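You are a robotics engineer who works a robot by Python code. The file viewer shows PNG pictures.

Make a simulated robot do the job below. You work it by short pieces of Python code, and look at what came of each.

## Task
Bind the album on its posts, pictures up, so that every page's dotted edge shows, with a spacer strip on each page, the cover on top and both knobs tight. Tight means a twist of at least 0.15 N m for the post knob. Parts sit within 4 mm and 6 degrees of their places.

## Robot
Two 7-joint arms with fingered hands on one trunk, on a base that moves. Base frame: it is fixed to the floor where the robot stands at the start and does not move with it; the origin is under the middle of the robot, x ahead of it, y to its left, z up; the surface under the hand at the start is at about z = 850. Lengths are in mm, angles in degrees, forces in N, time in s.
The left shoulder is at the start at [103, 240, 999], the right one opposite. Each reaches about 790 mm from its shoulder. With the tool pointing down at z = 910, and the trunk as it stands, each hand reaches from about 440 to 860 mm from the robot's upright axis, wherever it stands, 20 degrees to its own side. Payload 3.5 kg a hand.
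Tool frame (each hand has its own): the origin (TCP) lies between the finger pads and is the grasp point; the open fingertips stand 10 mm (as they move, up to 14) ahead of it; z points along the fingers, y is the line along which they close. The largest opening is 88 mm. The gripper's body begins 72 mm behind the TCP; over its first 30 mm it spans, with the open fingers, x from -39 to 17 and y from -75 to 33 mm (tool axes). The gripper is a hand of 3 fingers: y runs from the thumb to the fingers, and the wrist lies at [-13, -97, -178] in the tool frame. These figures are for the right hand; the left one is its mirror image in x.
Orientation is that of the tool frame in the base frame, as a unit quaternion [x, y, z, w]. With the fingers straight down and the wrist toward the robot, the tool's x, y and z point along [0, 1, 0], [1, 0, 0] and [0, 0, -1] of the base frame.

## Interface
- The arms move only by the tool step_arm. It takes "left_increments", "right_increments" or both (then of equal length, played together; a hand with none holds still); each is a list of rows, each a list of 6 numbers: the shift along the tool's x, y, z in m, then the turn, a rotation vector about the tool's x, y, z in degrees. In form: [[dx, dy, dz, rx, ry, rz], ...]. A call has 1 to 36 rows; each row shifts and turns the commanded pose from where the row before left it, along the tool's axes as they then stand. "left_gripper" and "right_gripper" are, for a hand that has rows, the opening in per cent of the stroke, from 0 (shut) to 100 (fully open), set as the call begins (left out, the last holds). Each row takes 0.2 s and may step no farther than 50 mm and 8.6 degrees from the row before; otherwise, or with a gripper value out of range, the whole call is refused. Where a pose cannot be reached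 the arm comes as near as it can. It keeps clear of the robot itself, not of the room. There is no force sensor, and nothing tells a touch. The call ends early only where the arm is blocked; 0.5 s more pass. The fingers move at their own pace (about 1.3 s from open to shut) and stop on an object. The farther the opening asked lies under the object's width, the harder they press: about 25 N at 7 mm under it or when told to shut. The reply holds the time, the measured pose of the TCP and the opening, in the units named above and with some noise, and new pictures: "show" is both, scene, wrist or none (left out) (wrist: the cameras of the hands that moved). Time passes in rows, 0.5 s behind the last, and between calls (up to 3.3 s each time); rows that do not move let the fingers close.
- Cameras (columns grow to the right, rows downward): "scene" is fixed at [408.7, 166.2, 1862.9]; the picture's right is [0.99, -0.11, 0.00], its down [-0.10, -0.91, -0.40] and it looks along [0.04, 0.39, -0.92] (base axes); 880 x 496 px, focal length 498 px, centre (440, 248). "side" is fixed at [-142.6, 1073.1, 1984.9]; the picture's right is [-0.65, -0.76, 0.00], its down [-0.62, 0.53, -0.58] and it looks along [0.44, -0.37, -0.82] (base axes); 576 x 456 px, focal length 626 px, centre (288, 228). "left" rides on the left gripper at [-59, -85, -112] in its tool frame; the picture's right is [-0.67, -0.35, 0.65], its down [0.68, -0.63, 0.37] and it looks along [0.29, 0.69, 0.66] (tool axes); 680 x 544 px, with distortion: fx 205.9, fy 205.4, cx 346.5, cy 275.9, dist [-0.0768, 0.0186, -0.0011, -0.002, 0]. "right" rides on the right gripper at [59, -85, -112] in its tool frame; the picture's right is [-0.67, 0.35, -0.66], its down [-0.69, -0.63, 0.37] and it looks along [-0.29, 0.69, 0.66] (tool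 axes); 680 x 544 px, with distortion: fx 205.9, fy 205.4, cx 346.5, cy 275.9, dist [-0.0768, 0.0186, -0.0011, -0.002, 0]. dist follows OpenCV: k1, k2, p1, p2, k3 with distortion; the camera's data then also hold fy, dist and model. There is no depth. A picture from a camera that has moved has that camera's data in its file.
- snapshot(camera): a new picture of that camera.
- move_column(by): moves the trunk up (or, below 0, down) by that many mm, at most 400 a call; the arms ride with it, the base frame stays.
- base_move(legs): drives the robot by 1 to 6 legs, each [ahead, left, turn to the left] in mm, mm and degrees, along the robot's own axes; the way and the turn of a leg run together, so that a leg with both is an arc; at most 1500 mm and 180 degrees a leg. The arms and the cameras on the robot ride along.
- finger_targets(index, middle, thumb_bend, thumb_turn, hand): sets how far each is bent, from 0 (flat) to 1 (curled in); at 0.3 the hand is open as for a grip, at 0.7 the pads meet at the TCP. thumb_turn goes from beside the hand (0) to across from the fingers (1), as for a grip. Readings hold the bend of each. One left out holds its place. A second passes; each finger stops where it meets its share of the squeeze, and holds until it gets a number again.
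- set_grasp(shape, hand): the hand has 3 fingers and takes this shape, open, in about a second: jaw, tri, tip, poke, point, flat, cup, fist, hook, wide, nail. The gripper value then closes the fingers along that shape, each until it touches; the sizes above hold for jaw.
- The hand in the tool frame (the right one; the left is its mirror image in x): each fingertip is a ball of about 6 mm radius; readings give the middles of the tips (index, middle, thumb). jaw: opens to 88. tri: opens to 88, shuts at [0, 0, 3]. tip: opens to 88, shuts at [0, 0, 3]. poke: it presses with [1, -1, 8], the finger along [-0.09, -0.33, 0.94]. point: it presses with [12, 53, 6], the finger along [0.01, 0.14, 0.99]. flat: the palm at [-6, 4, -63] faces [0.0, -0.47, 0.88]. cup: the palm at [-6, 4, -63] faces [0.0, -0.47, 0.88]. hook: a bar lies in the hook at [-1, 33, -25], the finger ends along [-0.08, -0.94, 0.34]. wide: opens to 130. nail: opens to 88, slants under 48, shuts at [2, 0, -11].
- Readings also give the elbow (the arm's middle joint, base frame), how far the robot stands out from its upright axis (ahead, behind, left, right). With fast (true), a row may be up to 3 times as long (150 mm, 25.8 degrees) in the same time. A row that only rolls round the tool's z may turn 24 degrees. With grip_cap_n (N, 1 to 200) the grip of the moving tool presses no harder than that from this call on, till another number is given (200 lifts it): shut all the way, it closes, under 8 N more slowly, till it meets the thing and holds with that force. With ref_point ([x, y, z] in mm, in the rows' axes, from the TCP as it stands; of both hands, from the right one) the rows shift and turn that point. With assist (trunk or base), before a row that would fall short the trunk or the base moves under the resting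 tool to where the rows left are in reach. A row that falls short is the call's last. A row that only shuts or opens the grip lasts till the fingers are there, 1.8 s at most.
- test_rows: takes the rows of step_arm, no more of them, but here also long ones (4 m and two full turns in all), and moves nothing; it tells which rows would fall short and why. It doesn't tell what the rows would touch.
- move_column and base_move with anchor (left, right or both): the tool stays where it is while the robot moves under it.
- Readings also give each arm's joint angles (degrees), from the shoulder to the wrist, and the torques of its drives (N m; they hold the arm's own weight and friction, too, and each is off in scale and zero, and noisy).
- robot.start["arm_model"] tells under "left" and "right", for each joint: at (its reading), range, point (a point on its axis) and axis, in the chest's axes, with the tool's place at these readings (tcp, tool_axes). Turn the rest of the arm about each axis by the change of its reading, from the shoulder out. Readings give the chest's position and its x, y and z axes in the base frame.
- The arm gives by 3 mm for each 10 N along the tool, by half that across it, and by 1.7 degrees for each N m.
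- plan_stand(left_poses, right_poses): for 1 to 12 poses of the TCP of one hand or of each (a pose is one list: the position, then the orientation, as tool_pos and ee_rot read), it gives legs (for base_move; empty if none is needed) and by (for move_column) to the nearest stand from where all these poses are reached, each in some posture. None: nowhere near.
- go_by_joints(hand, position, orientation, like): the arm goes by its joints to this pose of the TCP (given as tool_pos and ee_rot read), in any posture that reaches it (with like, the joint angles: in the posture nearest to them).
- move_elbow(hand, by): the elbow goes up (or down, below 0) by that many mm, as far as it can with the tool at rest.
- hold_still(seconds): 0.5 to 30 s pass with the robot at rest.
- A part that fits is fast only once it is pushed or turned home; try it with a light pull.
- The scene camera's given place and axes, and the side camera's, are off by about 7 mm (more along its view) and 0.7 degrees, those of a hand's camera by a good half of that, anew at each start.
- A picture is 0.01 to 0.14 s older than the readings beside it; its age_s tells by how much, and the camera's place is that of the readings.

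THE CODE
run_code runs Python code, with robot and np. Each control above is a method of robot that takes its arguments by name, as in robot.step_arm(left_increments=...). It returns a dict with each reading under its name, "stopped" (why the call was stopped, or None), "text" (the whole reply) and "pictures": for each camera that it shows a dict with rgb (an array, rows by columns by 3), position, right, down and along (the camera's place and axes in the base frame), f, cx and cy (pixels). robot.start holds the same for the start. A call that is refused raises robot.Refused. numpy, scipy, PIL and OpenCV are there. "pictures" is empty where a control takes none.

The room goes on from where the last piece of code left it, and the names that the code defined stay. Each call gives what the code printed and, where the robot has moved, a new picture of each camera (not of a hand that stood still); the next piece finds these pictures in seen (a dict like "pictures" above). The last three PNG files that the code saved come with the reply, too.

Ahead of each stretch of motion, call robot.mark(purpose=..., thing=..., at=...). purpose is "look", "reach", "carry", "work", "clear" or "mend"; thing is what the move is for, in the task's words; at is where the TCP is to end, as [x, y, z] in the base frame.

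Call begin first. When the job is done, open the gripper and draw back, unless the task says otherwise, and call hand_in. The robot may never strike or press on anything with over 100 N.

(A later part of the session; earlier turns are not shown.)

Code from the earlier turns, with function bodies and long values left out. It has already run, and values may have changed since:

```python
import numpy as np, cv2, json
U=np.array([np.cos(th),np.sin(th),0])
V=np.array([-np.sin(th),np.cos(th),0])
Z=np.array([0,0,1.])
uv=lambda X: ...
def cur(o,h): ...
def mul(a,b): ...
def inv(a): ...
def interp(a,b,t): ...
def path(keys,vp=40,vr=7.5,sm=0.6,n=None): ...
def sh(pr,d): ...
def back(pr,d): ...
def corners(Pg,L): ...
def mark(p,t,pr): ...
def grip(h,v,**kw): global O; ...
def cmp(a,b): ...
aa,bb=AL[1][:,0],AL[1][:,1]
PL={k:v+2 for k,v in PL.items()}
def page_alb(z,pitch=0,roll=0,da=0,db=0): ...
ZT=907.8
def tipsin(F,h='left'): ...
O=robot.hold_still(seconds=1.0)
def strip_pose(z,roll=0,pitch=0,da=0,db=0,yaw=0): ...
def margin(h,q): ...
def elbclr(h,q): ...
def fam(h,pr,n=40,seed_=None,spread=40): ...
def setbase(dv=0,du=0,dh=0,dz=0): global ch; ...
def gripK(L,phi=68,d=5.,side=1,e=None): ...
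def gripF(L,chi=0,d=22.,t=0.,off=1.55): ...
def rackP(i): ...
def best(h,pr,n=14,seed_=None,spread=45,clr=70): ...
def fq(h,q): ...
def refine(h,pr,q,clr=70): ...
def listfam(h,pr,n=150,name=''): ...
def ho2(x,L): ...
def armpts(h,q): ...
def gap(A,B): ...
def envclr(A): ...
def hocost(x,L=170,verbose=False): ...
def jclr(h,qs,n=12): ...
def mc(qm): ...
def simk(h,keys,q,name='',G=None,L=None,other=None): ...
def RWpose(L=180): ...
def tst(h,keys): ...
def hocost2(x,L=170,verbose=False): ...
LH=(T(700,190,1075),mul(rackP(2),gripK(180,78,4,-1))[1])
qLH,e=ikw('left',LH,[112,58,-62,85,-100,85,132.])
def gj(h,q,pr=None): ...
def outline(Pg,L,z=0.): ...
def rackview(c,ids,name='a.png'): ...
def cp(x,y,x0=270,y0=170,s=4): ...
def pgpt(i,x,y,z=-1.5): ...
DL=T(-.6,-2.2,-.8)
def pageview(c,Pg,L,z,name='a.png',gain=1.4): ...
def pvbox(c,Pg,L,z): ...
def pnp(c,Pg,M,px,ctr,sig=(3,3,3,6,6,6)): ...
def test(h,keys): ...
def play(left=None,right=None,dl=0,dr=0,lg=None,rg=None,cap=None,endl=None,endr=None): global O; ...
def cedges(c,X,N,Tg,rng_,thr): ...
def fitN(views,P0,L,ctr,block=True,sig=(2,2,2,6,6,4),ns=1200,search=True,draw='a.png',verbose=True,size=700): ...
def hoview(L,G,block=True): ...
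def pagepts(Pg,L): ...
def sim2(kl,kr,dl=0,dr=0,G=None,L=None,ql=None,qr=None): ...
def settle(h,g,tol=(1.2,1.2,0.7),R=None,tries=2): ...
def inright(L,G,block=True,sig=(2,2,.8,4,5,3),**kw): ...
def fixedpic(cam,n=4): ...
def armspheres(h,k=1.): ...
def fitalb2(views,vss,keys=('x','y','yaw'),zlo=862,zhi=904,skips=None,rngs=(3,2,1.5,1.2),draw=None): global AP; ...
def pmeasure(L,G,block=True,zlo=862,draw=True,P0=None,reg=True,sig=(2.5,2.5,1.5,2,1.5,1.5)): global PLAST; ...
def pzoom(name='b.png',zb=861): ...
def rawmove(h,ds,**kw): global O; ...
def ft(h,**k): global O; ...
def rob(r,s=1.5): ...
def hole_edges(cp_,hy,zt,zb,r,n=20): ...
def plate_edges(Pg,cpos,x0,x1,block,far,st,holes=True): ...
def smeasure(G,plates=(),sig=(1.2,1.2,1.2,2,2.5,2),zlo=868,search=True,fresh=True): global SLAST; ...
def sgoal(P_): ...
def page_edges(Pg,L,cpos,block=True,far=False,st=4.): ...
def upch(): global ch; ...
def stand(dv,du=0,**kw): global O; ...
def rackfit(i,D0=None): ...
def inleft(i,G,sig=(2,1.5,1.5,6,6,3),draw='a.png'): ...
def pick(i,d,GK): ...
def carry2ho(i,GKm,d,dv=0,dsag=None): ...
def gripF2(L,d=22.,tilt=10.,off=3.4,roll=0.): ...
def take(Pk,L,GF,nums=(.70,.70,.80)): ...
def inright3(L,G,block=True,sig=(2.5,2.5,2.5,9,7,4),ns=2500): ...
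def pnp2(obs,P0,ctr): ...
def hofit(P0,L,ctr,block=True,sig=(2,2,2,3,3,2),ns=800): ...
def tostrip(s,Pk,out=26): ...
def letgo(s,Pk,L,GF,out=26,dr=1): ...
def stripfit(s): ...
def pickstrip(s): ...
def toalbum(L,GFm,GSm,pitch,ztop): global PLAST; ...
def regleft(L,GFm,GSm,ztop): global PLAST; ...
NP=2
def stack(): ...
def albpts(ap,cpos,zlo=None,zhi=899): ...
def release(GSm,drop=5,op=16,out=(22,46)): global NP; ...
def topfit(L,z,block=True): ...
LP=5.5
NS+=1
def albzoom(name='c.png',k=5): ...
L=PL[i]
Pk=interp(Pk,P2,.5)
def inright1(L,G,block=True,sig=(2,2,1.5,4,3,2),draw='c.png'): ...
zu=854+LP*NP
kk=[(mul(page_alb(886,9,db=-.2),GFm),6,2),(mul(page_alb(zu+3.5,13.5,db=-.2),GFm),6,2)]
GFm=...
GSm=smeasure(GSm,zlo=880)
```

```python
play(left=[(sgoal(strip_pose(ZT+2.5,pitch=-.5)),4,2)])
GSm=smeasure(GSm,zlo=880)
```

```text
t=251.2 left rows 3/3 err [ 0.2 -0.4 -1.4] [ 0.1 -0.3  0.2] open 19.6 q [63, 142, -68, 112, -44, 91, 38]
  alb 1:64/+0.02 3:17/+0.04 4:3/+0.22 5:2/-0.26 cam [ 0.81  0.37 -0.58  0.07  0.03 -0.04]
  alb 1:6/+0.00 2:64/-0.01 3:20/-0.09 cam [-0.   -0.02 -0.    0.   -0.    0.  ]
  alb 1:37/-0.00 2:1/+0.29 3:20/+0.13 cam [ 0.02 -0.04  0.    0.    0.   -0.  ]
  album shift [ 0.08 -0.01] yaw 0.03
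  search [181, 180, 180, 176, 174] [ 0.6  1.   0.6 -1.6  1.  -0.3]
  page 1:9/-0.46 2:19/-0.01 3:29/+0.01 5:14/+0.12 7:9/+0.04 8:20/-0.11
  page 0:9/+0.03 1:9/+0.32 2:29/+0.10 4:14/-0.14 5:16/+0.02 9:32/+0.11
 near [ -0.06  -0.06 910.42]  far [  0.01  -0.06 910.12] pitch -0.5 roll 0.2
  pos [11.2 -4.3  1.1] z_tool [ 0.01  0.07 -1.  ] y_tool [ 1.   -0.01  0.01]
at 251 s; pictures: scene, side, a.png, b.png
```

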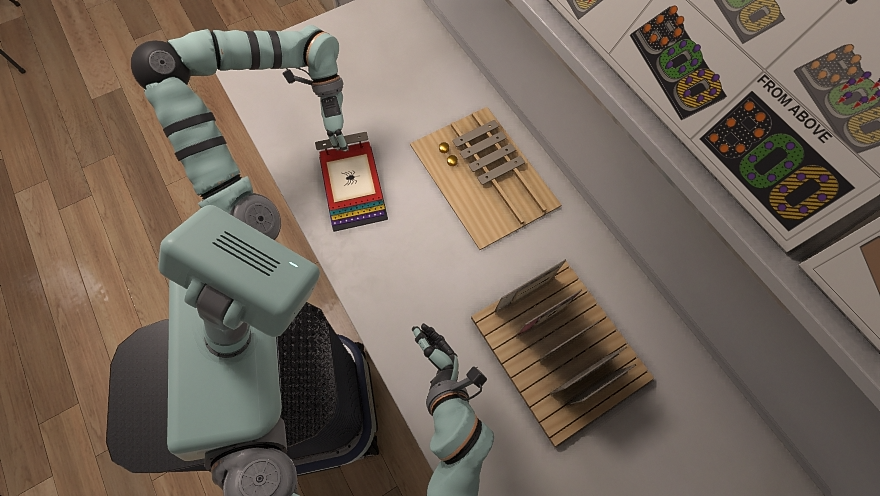

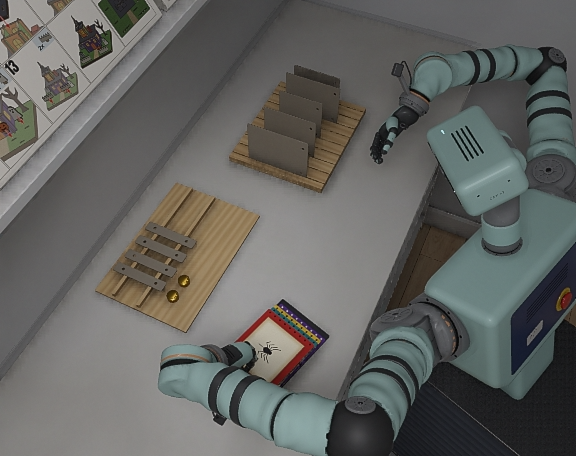

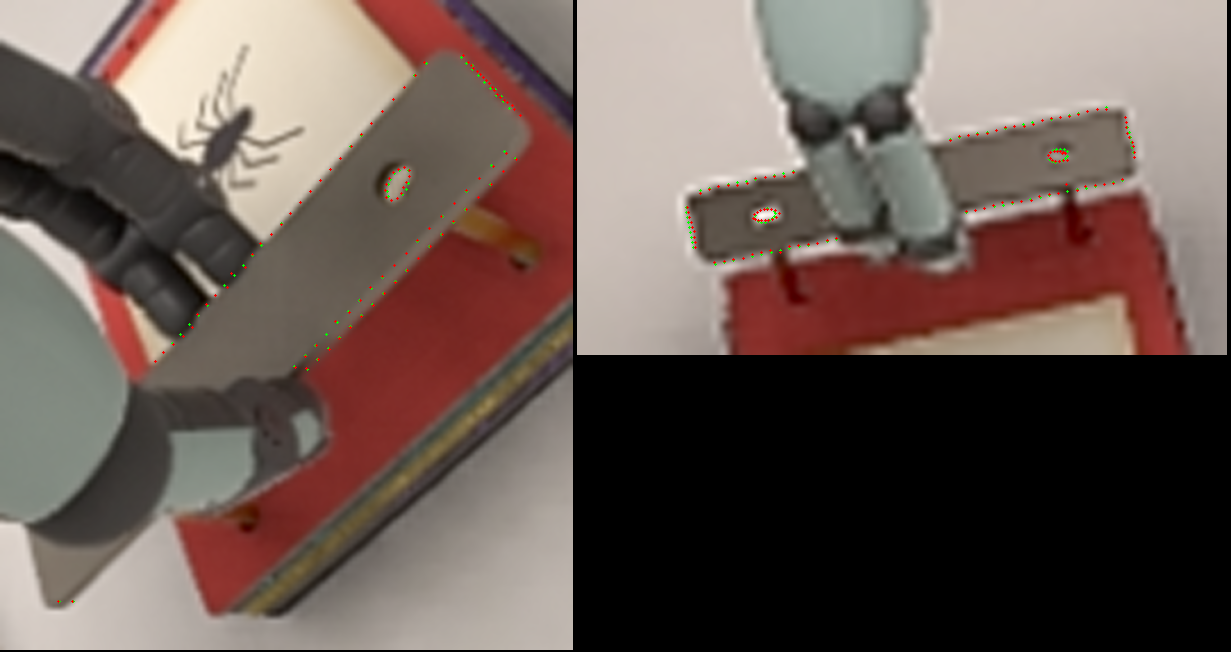

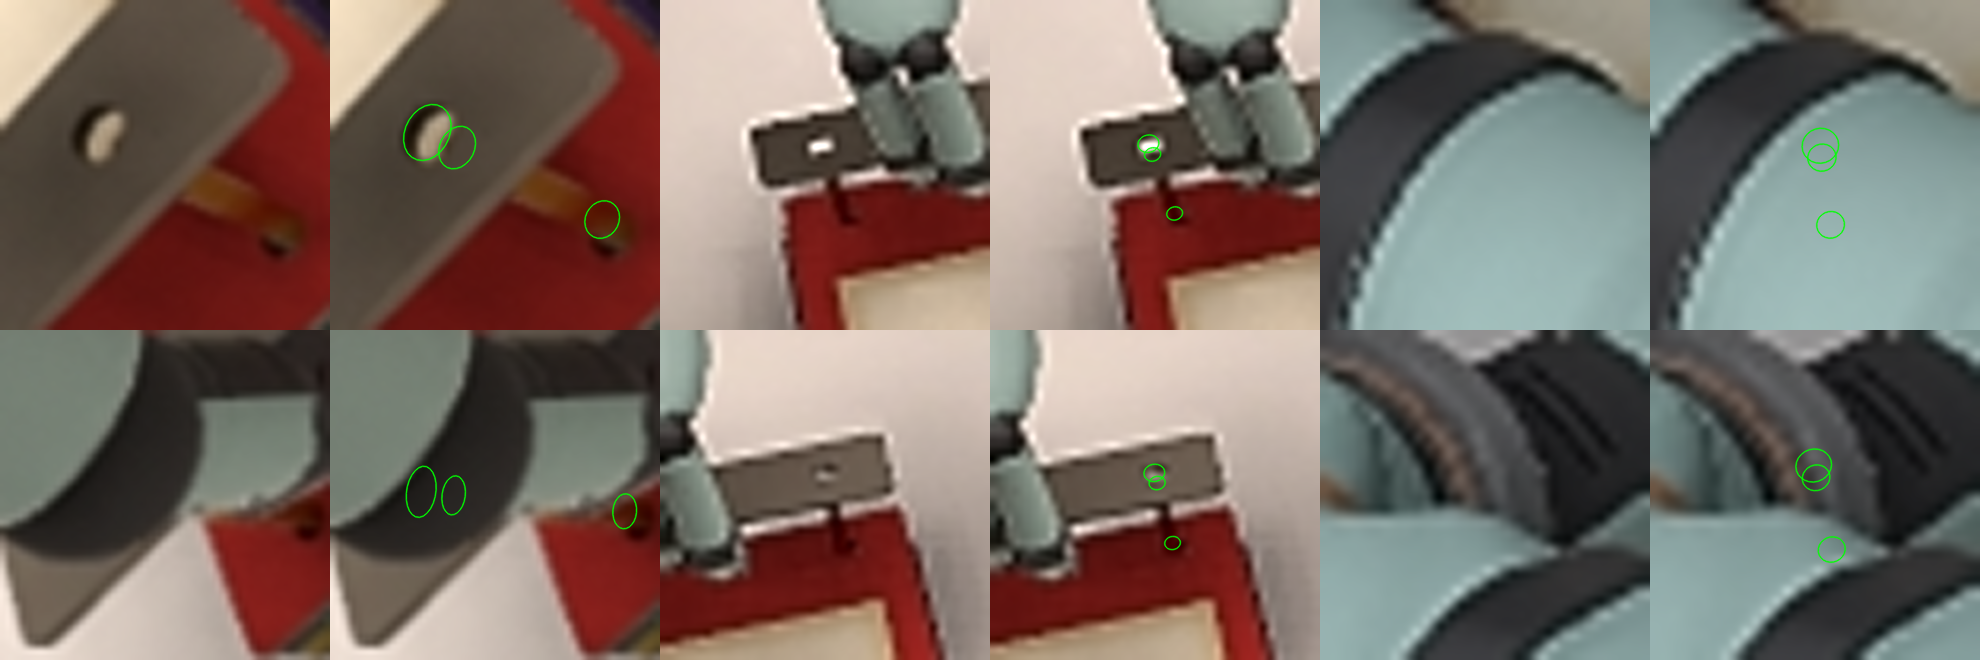

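```python
rawmove('left',[-1.5*Z+.2*aa,-2.5*Z,-3*Z,-4*Z])
_=smeasure(GSm,zlo=880)
```

```text
t=252.4 None moved [  1.3   0.2 -11. ]
  alb 1:64/-0.00 3:17/-0.12 4:1/+0.05 8:9/+0.01 cam [-1.18  0.35  0.38 -0.14  0.12  0.03]
  alb 1:10/+0.02 2:64/-0.01 3:20/-0.14 cam [-0.01 -0.04 -0.    0.   -0.    0.  ]
  alb 1:38/+0.01 2:1/+0.26 3:20/+0.07 cam [ 0.02 -0.02  0.    0.    0.   -0.  ]
  album shift [-0.14  0.05] yaw -0.04
  search [158, 156, 154, 154, 154] [-1.7 -1.9 -0.4  1.4 -1.7  0.3]
  page 0:1/+0.29 1:9/-0.47 2:21/+0.10 3:28/+0.04 5:12/+0.13 7:9/+0.08 8:22/-0.02
  page 1:9/+0.24 2:29/+0.28 4:14/-0.05 5:14/-0.09 6:9/-0.04 9:31/+0.35
 near [  0.81  -0.63 899.9 ]  far [  0.74  -0.63 899.83] pitch -0.2 roll 0.0
  pos [12.8 -1.8  1. ] z_tool [ 0.    0.07 -1.  ] y_tool [ 1.   -0.01  0.  ]
at 252 s; pictures: scene, left, side, a.png, b.png
```

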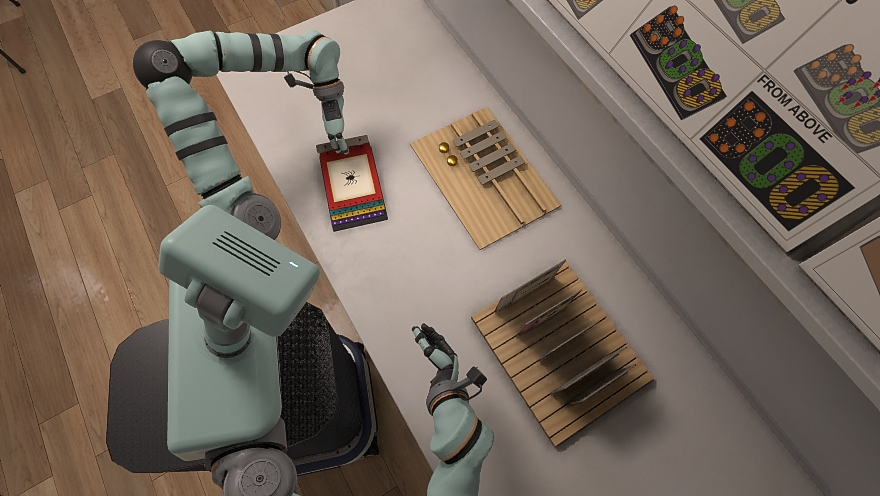

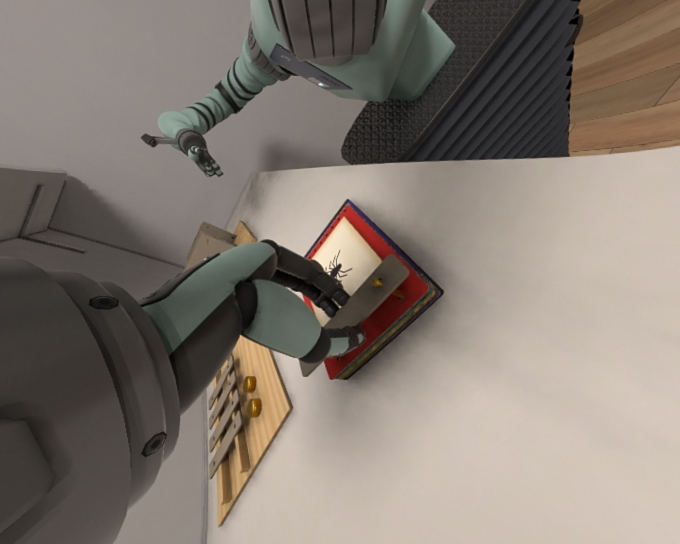

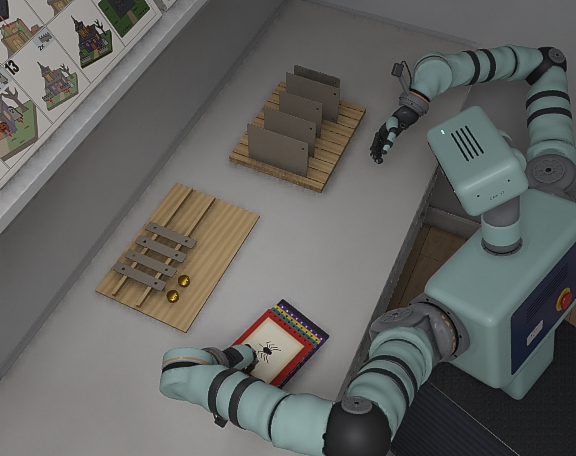

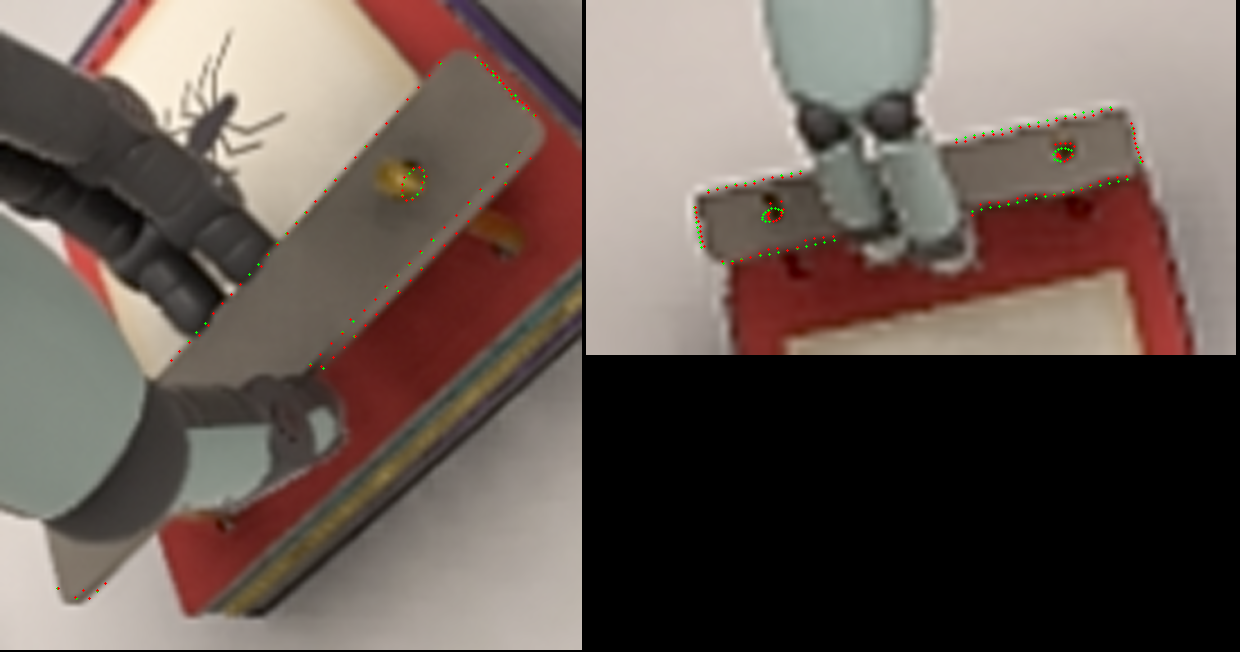

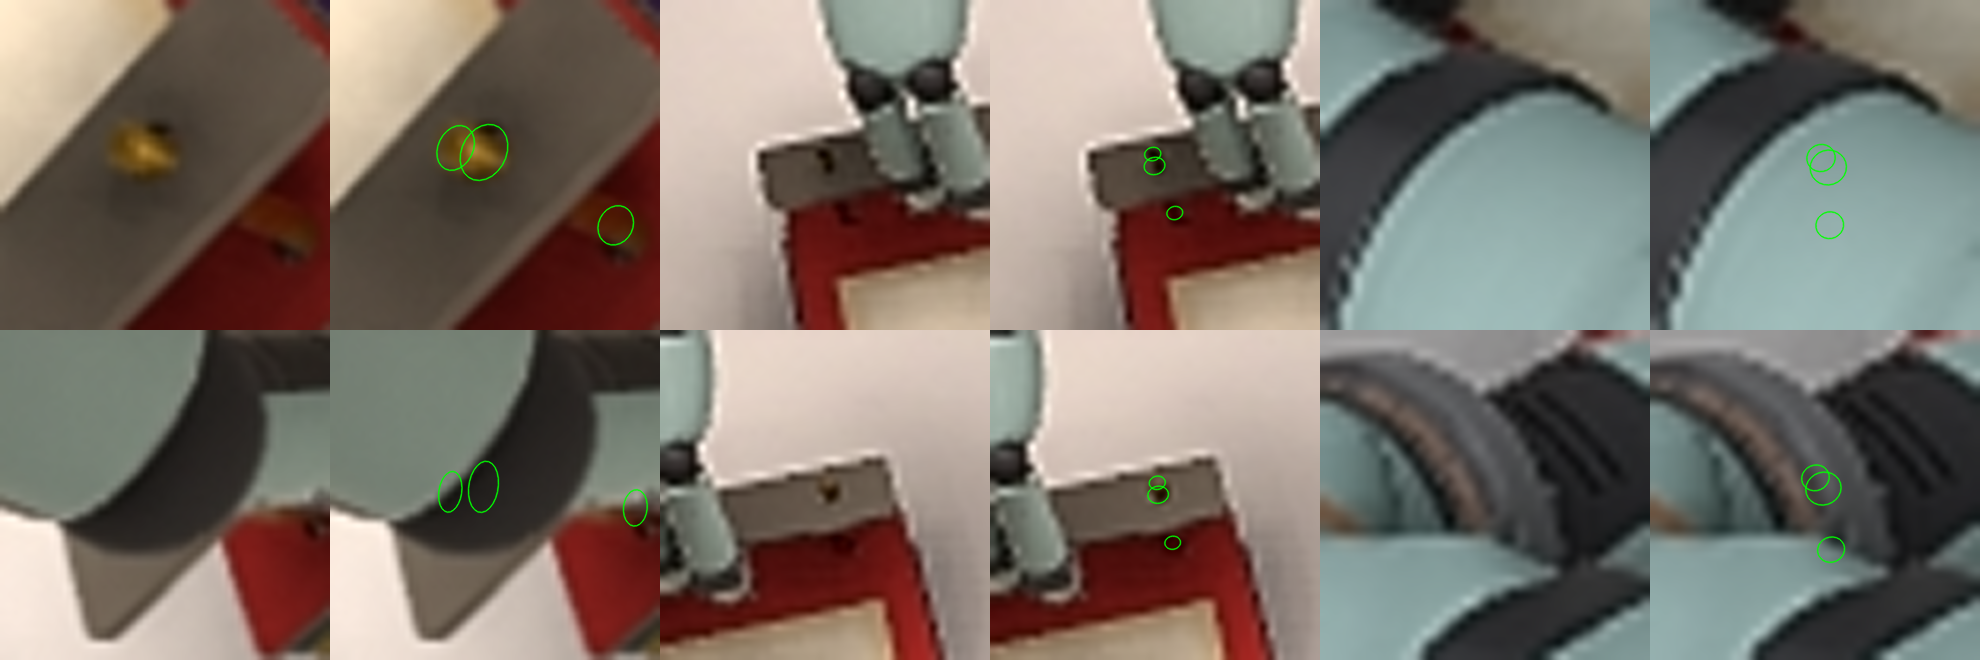

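```python
def dropstrip(dz,da=0,db=0):
    global NS
    n=max(2,int(np.ceil(dz/6))); w=np.sin(np.linspace(0,np.pi,n+2)[1:-1])+.6; w=w/w.sum()
    rawmove('left',[-dz*x*Z+(da*aa+db*bb)*(k==0) for k,x in enumerate(w)])
    a=cur(O,'left'); mark('clear','spacer strip',sh(a,120*Z+35*U-45*V))
    grip('left',32)
    play(left=[(sh(a,52*Z),22,5),sh(a,120*Z+35*U-45*V)]); NS+=1; albzoom()
dropstrip(18,-.6,.2)
```

```text
t=253.3 None moved [ -1.6   0.3 -19. ]
t=254.5 None [591.12 663.33 885.1 ] open 27.0 [[-5.0, 19.7, 3.5], [8.8, 19.8, 2.5], [0.2, -19.4, 2.0]] [0.58, 0.58, 0.58, 1.0]
t=256.1 left rows 6/6 err [-0.2  1.4  1.4] [ 0.  -0.  -0.1] open 27.8 q [60, 137, -46, 102, -48, 104, 51]
at 256 s; pictures: scene, left, side, c.png
```

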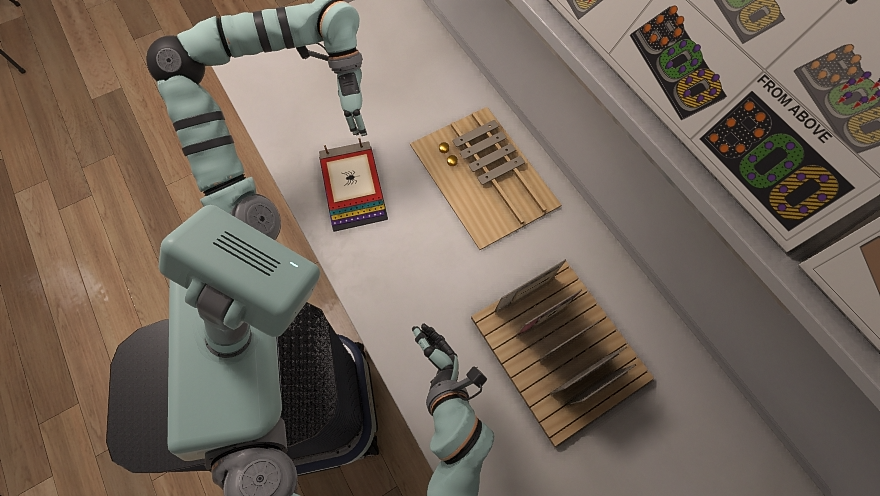

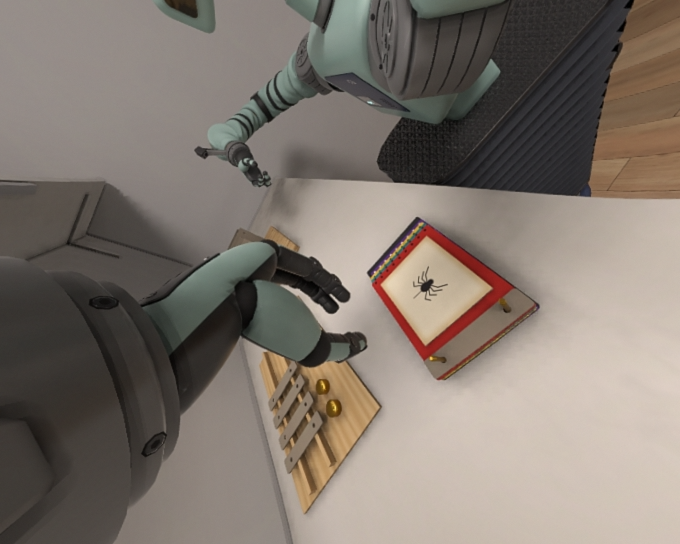

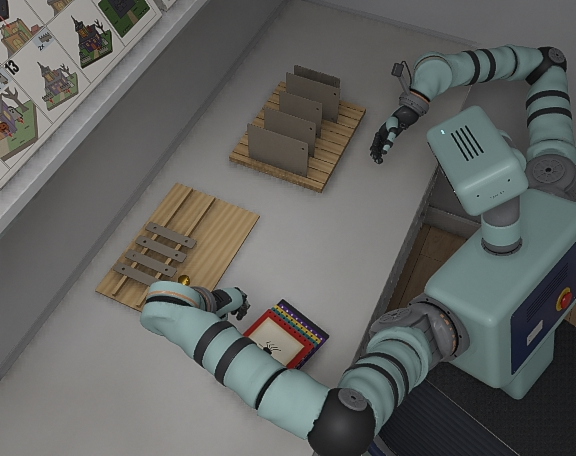

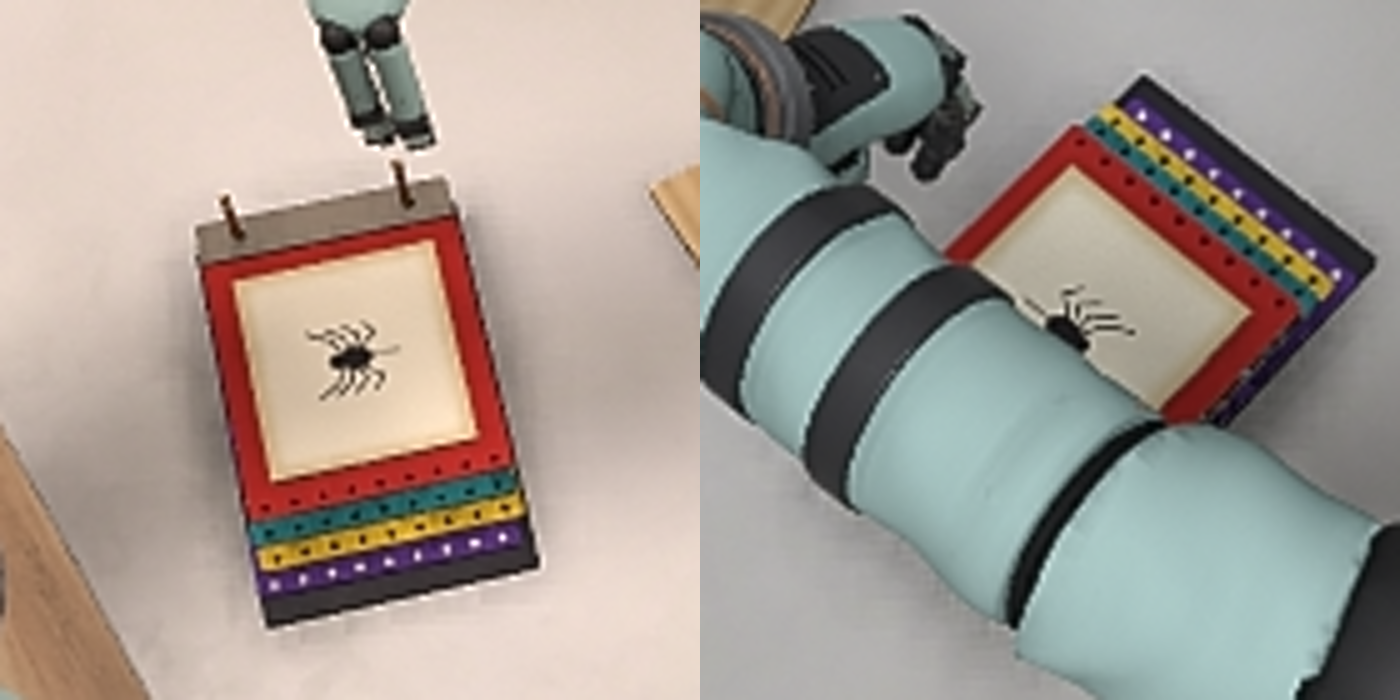

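```python
i=1; L=PL[i]; GK=gripK(L,78,3.6,-1); gK=sh(mul(rackP(i),GK),DL)
mark('reach','page',gK); print(uv(gK[0]),uv(LH[0]))
gj('left',qLH,LH)
kk=[sh(gK,62*Z-15*U+10*V),(sh(gK,24*Z-2*U),25,7)]
if test('left',kk+[gK]):
    play(left=kk,lg=19,cap=200)
    d=rackfit(i)
```

```text
[757.19 151.7  971.1 ] [ 700.  190. 1075.]
t=259.2 None left [122.3, 55.9, -60.4, 85.8, -103.5, 90.4, 142.6] [ 701.   190.  1075.3] elb [ 617.  542. 1129.]
left every row is in reach
t=260.7 left rows 5/5 err [-1.3 -0.9 -1.9] [ 0.   0.1 -0.1] open 16.2 q [114, 48, -63, 76, -106, 81, 139]
  search [79, 78, 77, 77, 77] [ 0.7 -0.2 -1.1 -0.5  0.3 -0. ]
  page 0:18/-0.64 2:27/-0.27 3:27/-0.02 4:7/+0.43 6:20/+0.29 8:26/+0.22
 top [757.8 152.2 975.1] vs map [ 0.  -0.5 -0.4] lean 2.1
at 261 s; pictures: scene, left, side, a.png
```

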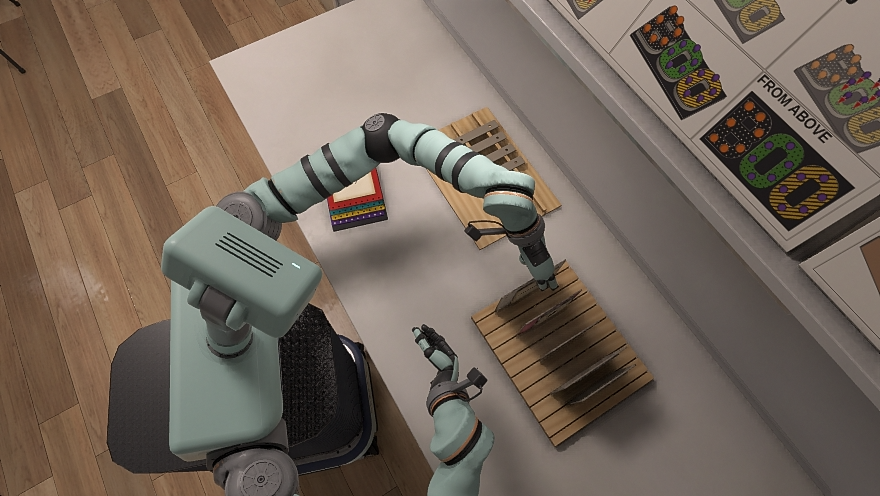

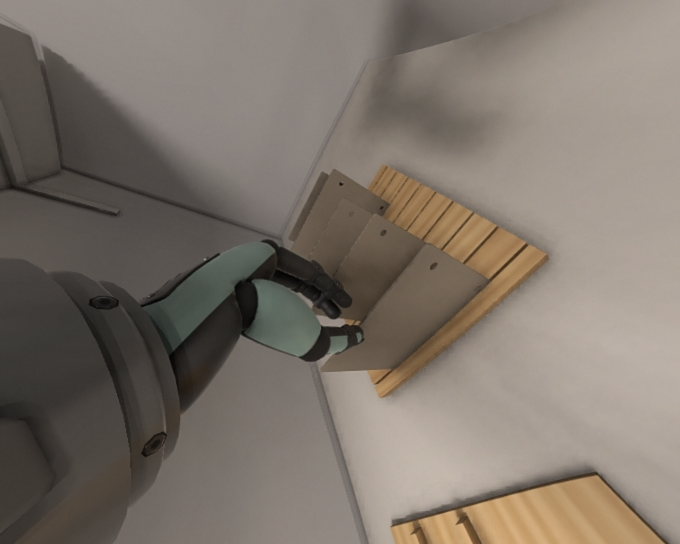

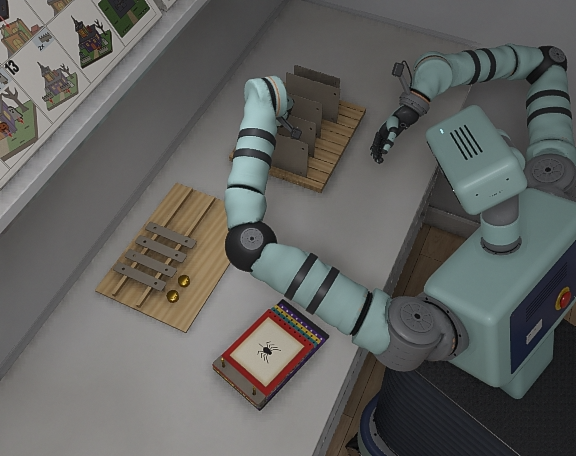

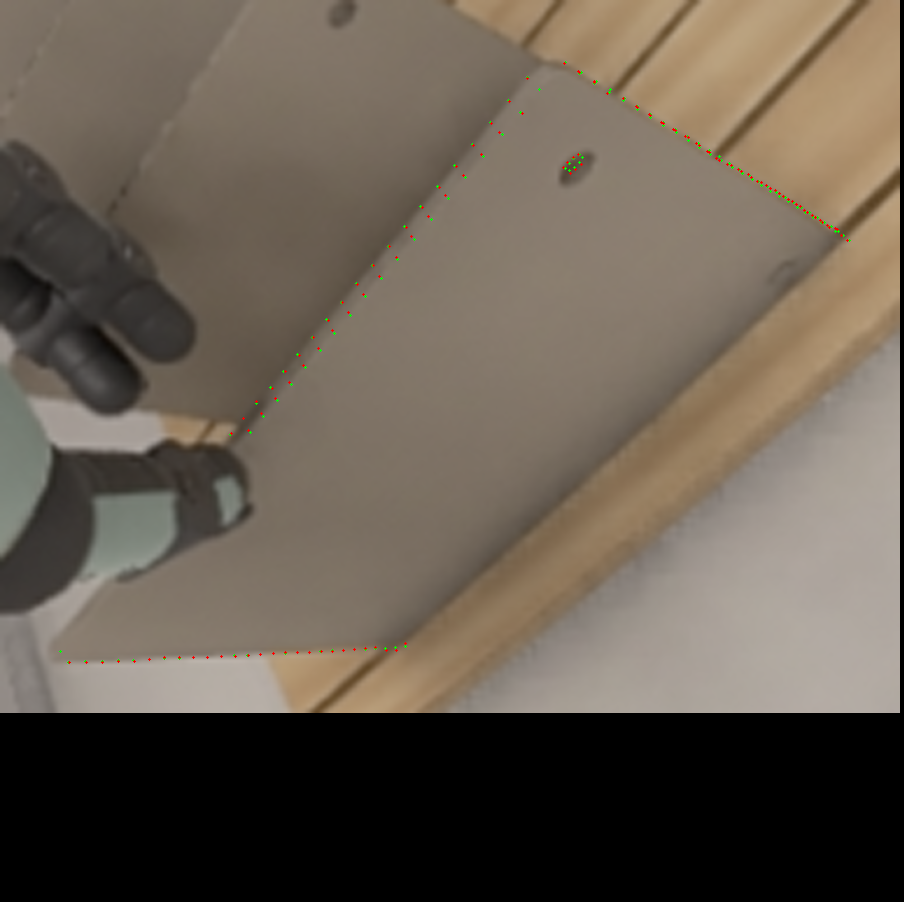

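```python
d[2]=0
GKm=pick(i,d,GK)
kl,pre,Ge=carry2ho(i,GKm,d,0,dsag=3.5); test('left',kl)
```

```text
t=261.8 left rows 4/4 err [0.2 0.3 2.3] [ 0.   0.1 -0.1] open 16.1 q [112, 48, -63, 78, -107, 79, 140]
t=262.3 None moved [ 1.61 -0.09 -3.6 ] at [759.61 153.67 970.1 ] open 16.1 [[-5.4, 13.8, 3.9], [8.9, 15.3, 3.7], [-0.2, -14.8, 2.4]]
t=263.8 None [759.35 153.35 970.3 ] open 0.0 [[-4.2, 3.9, 1.3], [8.8, 5.8, 4.3], [0.5, -4.7, 1.6]] [0.71, 0.7, 0.72, 1.0]
  depth 1.6
t=264.9 left rows 4/4 err [-0.5  1.3  0.3] [ 0.2 -0.5  0.2] open 0.0 q [114, 48, -63, 75, -105, 82, 137]
[[-4.2, 3.9, 1.3], [11.3, 4.1, 2.8], [0.5, -4.7, 1.6]]
  search [95, 95, 95, 95, 94] [-0.6  1.9  1.4  4.8  3.8  1. ]
  page 0:5/-0.47 1:36/-0.02 2:28/-0.03 3:28/-0.14 4:4/+0.04 5:6/-0.10 6:15/+0.12
 in left pos [81. 56. -2.] z_tool [ 0.18 -0.98  0.1 ] y_tool [-0.08  0.09  0.99] [[680, 158, 877], [829, 169, 880], [828, 158, 1000], [678, 147, 997]]
gap [158, 164, 175, 166, 159, 163, 176, 188, 189, 189, 191, 193, 197, 201, 206, 212, 218, 226, 215, 184, 147, 114, 99]
err 0 margins 32 20 J4min 72 [89, 58, -27, 74, -49, 132, 69] m32 [110, 54, -56, 98, -63, 61, -97] m46
 lowest corner [877.0, 889.0, 914.0, 945.0, 979.0, 1003.0, 1016.0, 1018.0, 1017.0, 1017.0, 1018.0, 1020.0, 1024.0, 1028.0, 1034.0, 1040.0, 1048.0, 1056.0, 1064.0, 1068.0]
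left every row is in reach
at 265 s; pictures: scene, left, side, a.png
```

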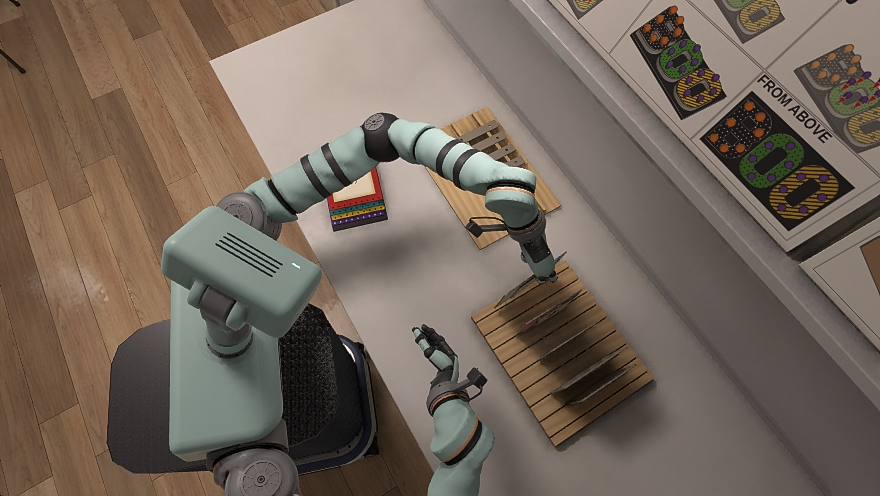

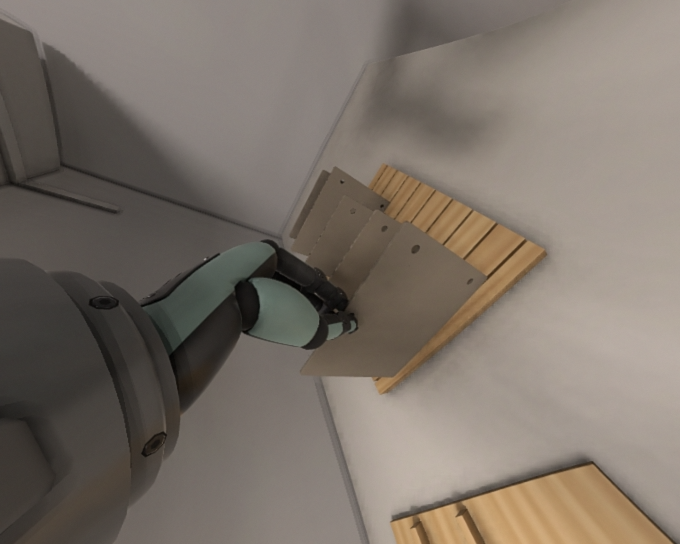

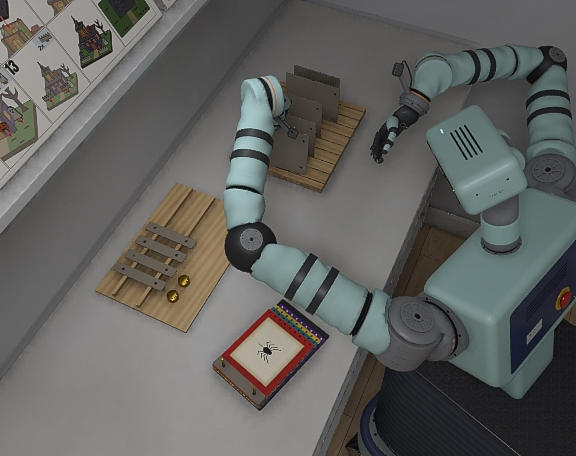

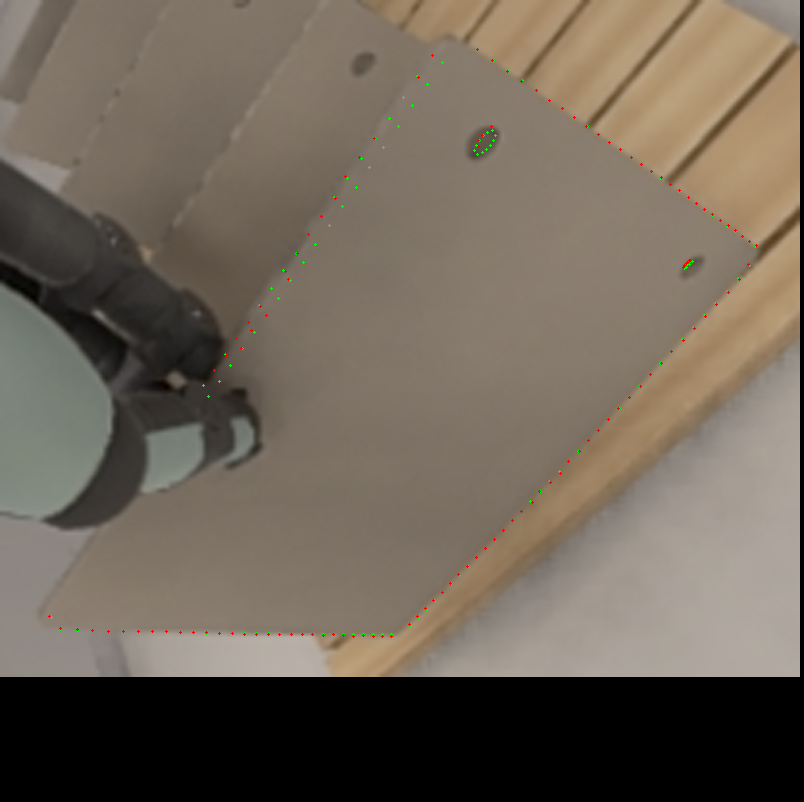

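```python
Pv=sh(rackP(i),d); kl=[(mul(sh(Pv,70*Z-14*U+10*V),GKm),28,5),mul(sh(Pv,140*Z-60*U+65*V),GKm),kl[-1]]
n=len(path([cur(O,'left')]+kl))-1; sim2(kl,[pre],0,n-2)
print([round(min(x[2] for x in corners(mul(p,inv(GKm)),L))) for p in path([cur(O,'left')]+kl)])
def atho(i,Ge,block=True):
    global GKm,Pk
    L=PL[i]; GKm=inleft(i,Ge,sig=(2,1.5,1.5,7,6,3),draw='b.png'); Pk=mul(cur(O,'left'),inv(GKm)); P2=hofit(Pk,L,GKm[0],block); print(' left vs all',cmp(Pk,P2)); Pk=interp(Pk,P2,.5)
if test('left',kl):
    play(left=kl,right=[pre],dr=-2,rg=30)
    atho(i,Ge); GF=gripF(L); gr=mul(Pk,GF); print(cmp(cur(O,'right'),back(gr,58))); test('right',[back(gr,42),(gr,18,5)])
```

```text
gap [158, 164, 177, 177, 178, 186, 191, 191, 192, 193, 196, 199, 203, 208, 213, 220, 226, 215, 184, 147, 114, 99]
err 0 margins 32 20 J4min 74 [89, 59, -28, 74, -48, 132, 68] m32 [110, 54, -56, 98, -63, 61, -97] m46
[877, 889, 914, 940, 966, 988, 995, 996, 998, 1001, 1005, 1010, 1017, 1025, 1033, 1043, 1053, 1063, 1068]
left every row is in reach
t=270.2 left rows 18/21 err [-2.3  0.1 -0.4] [0.  0.2 0. ] open 0.0 q [89, 59, -27, 76, -47, 129, 71]
t=270.2 right rows 5/21 err [ 1.2  0.  -1.3] [-0.2 -0.4  0. ] open 26.6 q [111, 54, -57, 98, -63, 61, -97]
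  search [132, 132, 131, 131, 130] [ 3.  -1.1 -0.1 -1.9  0.9 -0.1]
  page 0:22/-0.14 1:34/-0.04 2:28/-0.02 3:27/-0.08 4:14/+0.45 5:6/+0.36 6:18/+0.19
 in left pos [77.8 56.3 -1.2] z_tool [ 0.18 -0.97  0.13] y_tool [-0.09  0.12  0.99] [[510, 423, 1065], [550, 278, 1063], [639, 302, 1140], [599, 447, 1141]]
  search [365, 365, 364, 364, 364] [-0.3  1.8 -1.7  0.  -0.4  0.2]
  page 0:22/-0.05 1:33/+0.14 2:28/+0.04 3:22/+0.13 4:14/+0.50 5:6/+0.69 6:18/+0.35
  page 0:12/+0.23 1:32/+0.67 2:27/-0.14 3:15/+0.20 9:8/+0.91 10:8/+0.14 11:23/+0.54 12:23/-0.15 13:18/+0.31
  page 1:35/+0.31 2:27/+0.59 4:14/+0.49 5:14/+0.25 6:25/+0.68 9:28/+0.21 10:16/-0.32 11:24/+0.19 12:23/+0.84 13:23/+0.14
 left vs all (array([ 0.03,  2.11, -1.96]), array([-0.62, -0.09, -0.  ]))
(array([-1.  , -1.62, -2.26]), array([0.79, 0.3 , 1.94]))
right every row is in reach
at 270 s; pictures: scene, right, left, side, b.png, a.png
```

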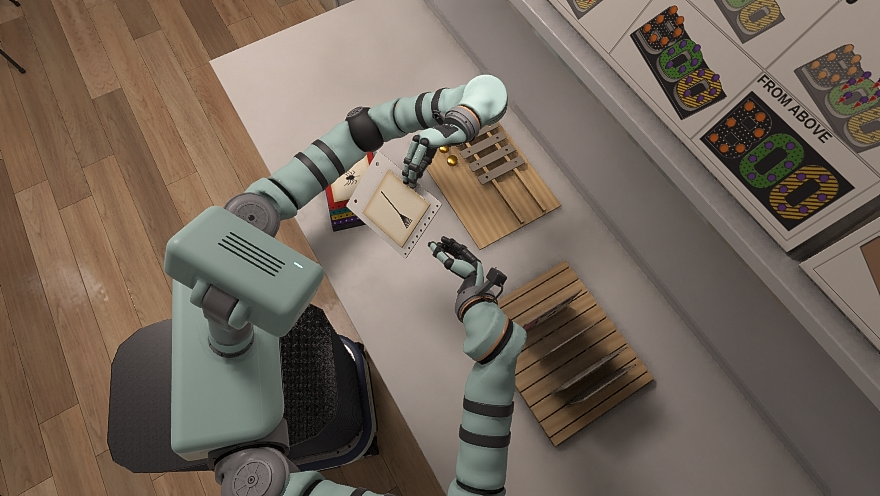

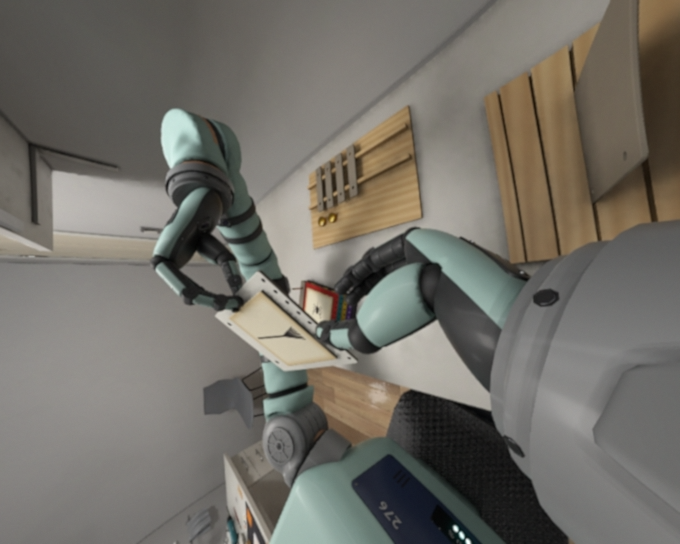

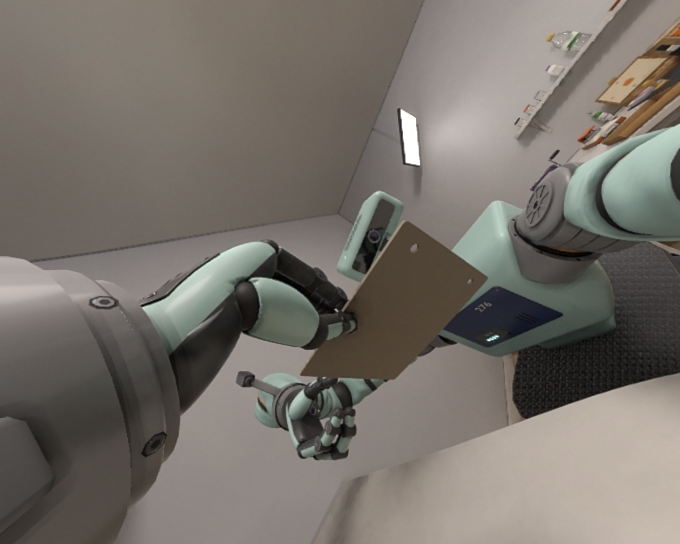

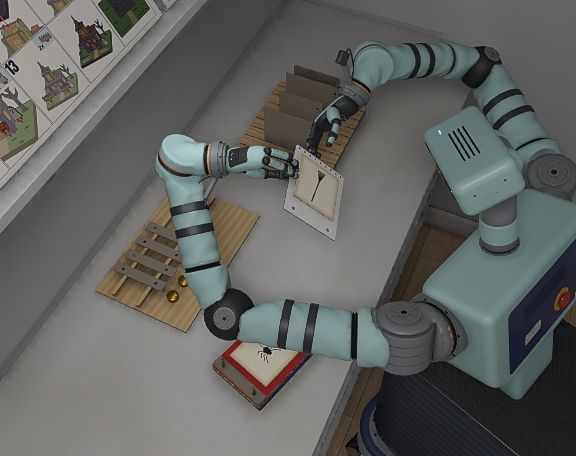

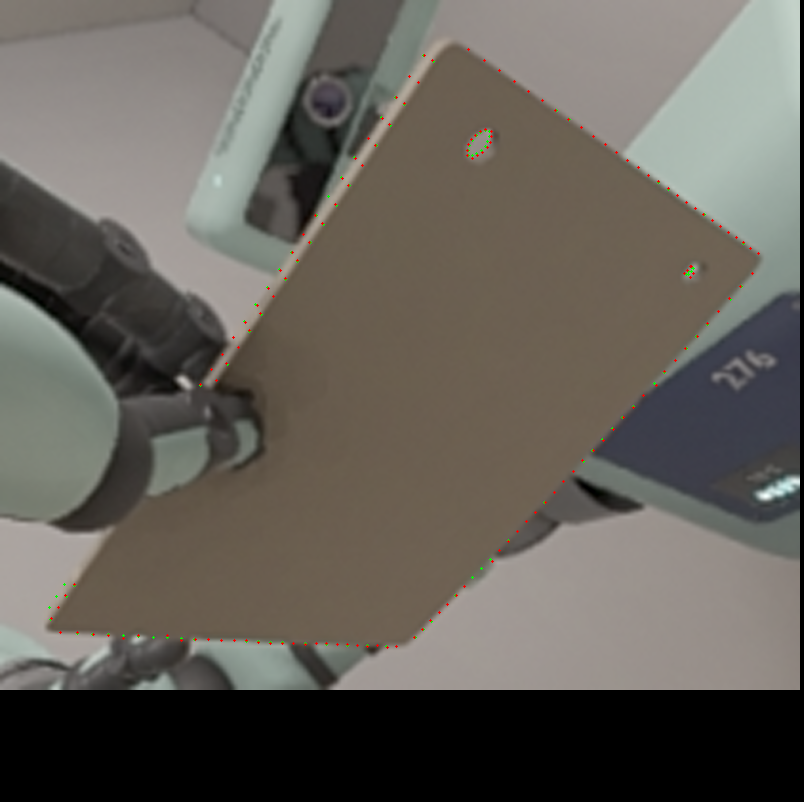

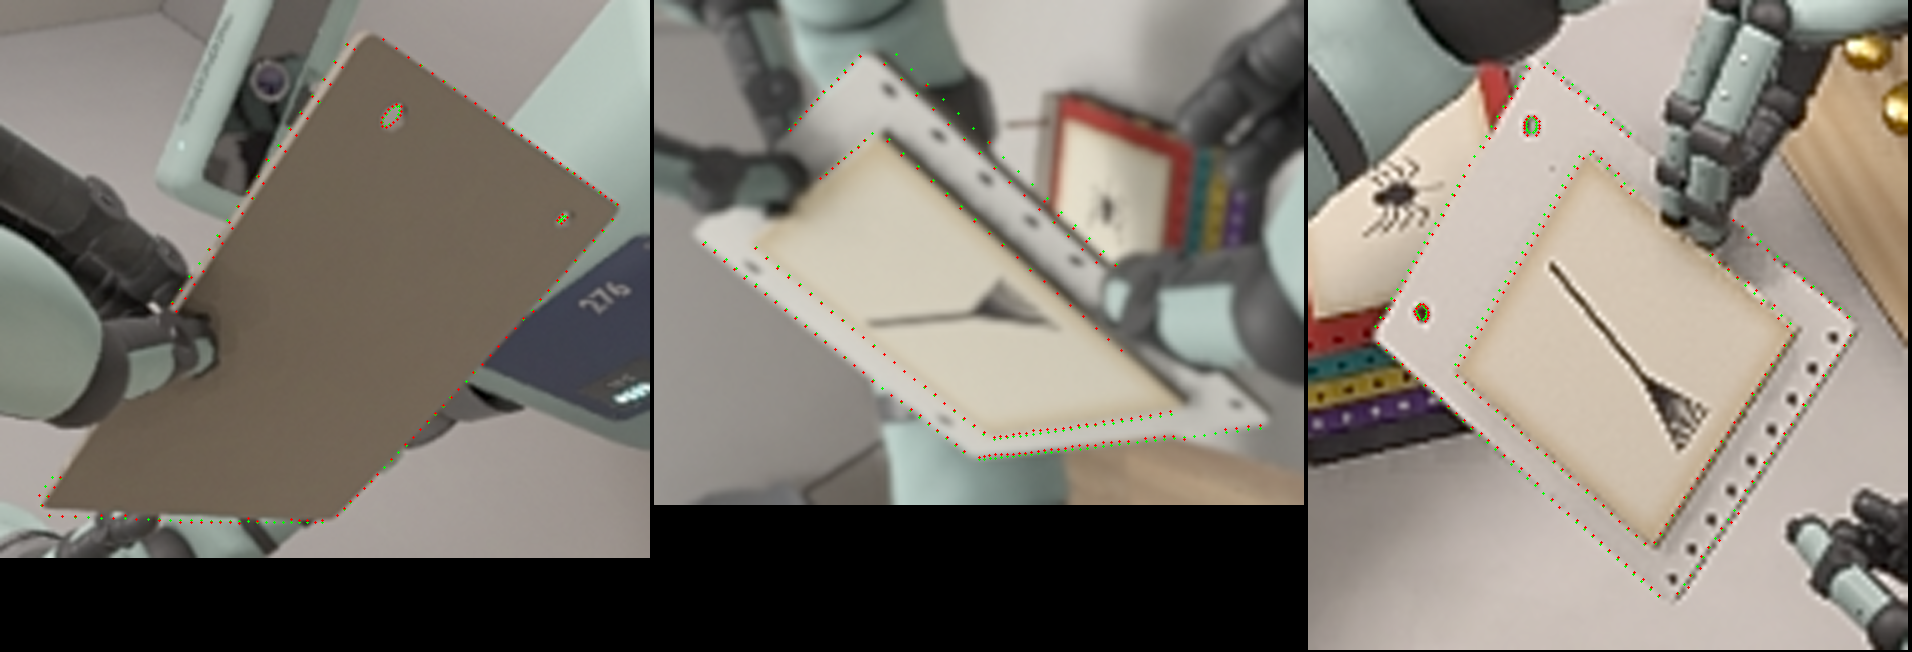

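```python
GF=gripF(L,d=23); gr=mul(Pk,GF); mark('reach','page',gr)
play(right=[back(gr,42),(gr,18,5)]); print(tipsin(Pk,'right'))
_=grip('right',0)
```

```text
t=271.5 right rows 4/4 err [ 1.1  0.8 -0.8] [-0.3  0.1 -0.2] open 26.6 q [115, 49, -60, 101, -66, 54, -85]
[[123.3, 5.9, -19.4], [123.1, -8.1, -19.3], [125.3, -0.3, 19.0]]
t=273.2 None [ 590.27  312.96 1102.5 ] open 2.3 [[5.3, 5.3, 3.0], [-9.2, 6.5, 3.3], [-0.8, -8.1, 2.2]] [0.7, 0.7, 0.68, 1.0]
at 273 s; pictures: scene, right, side
```

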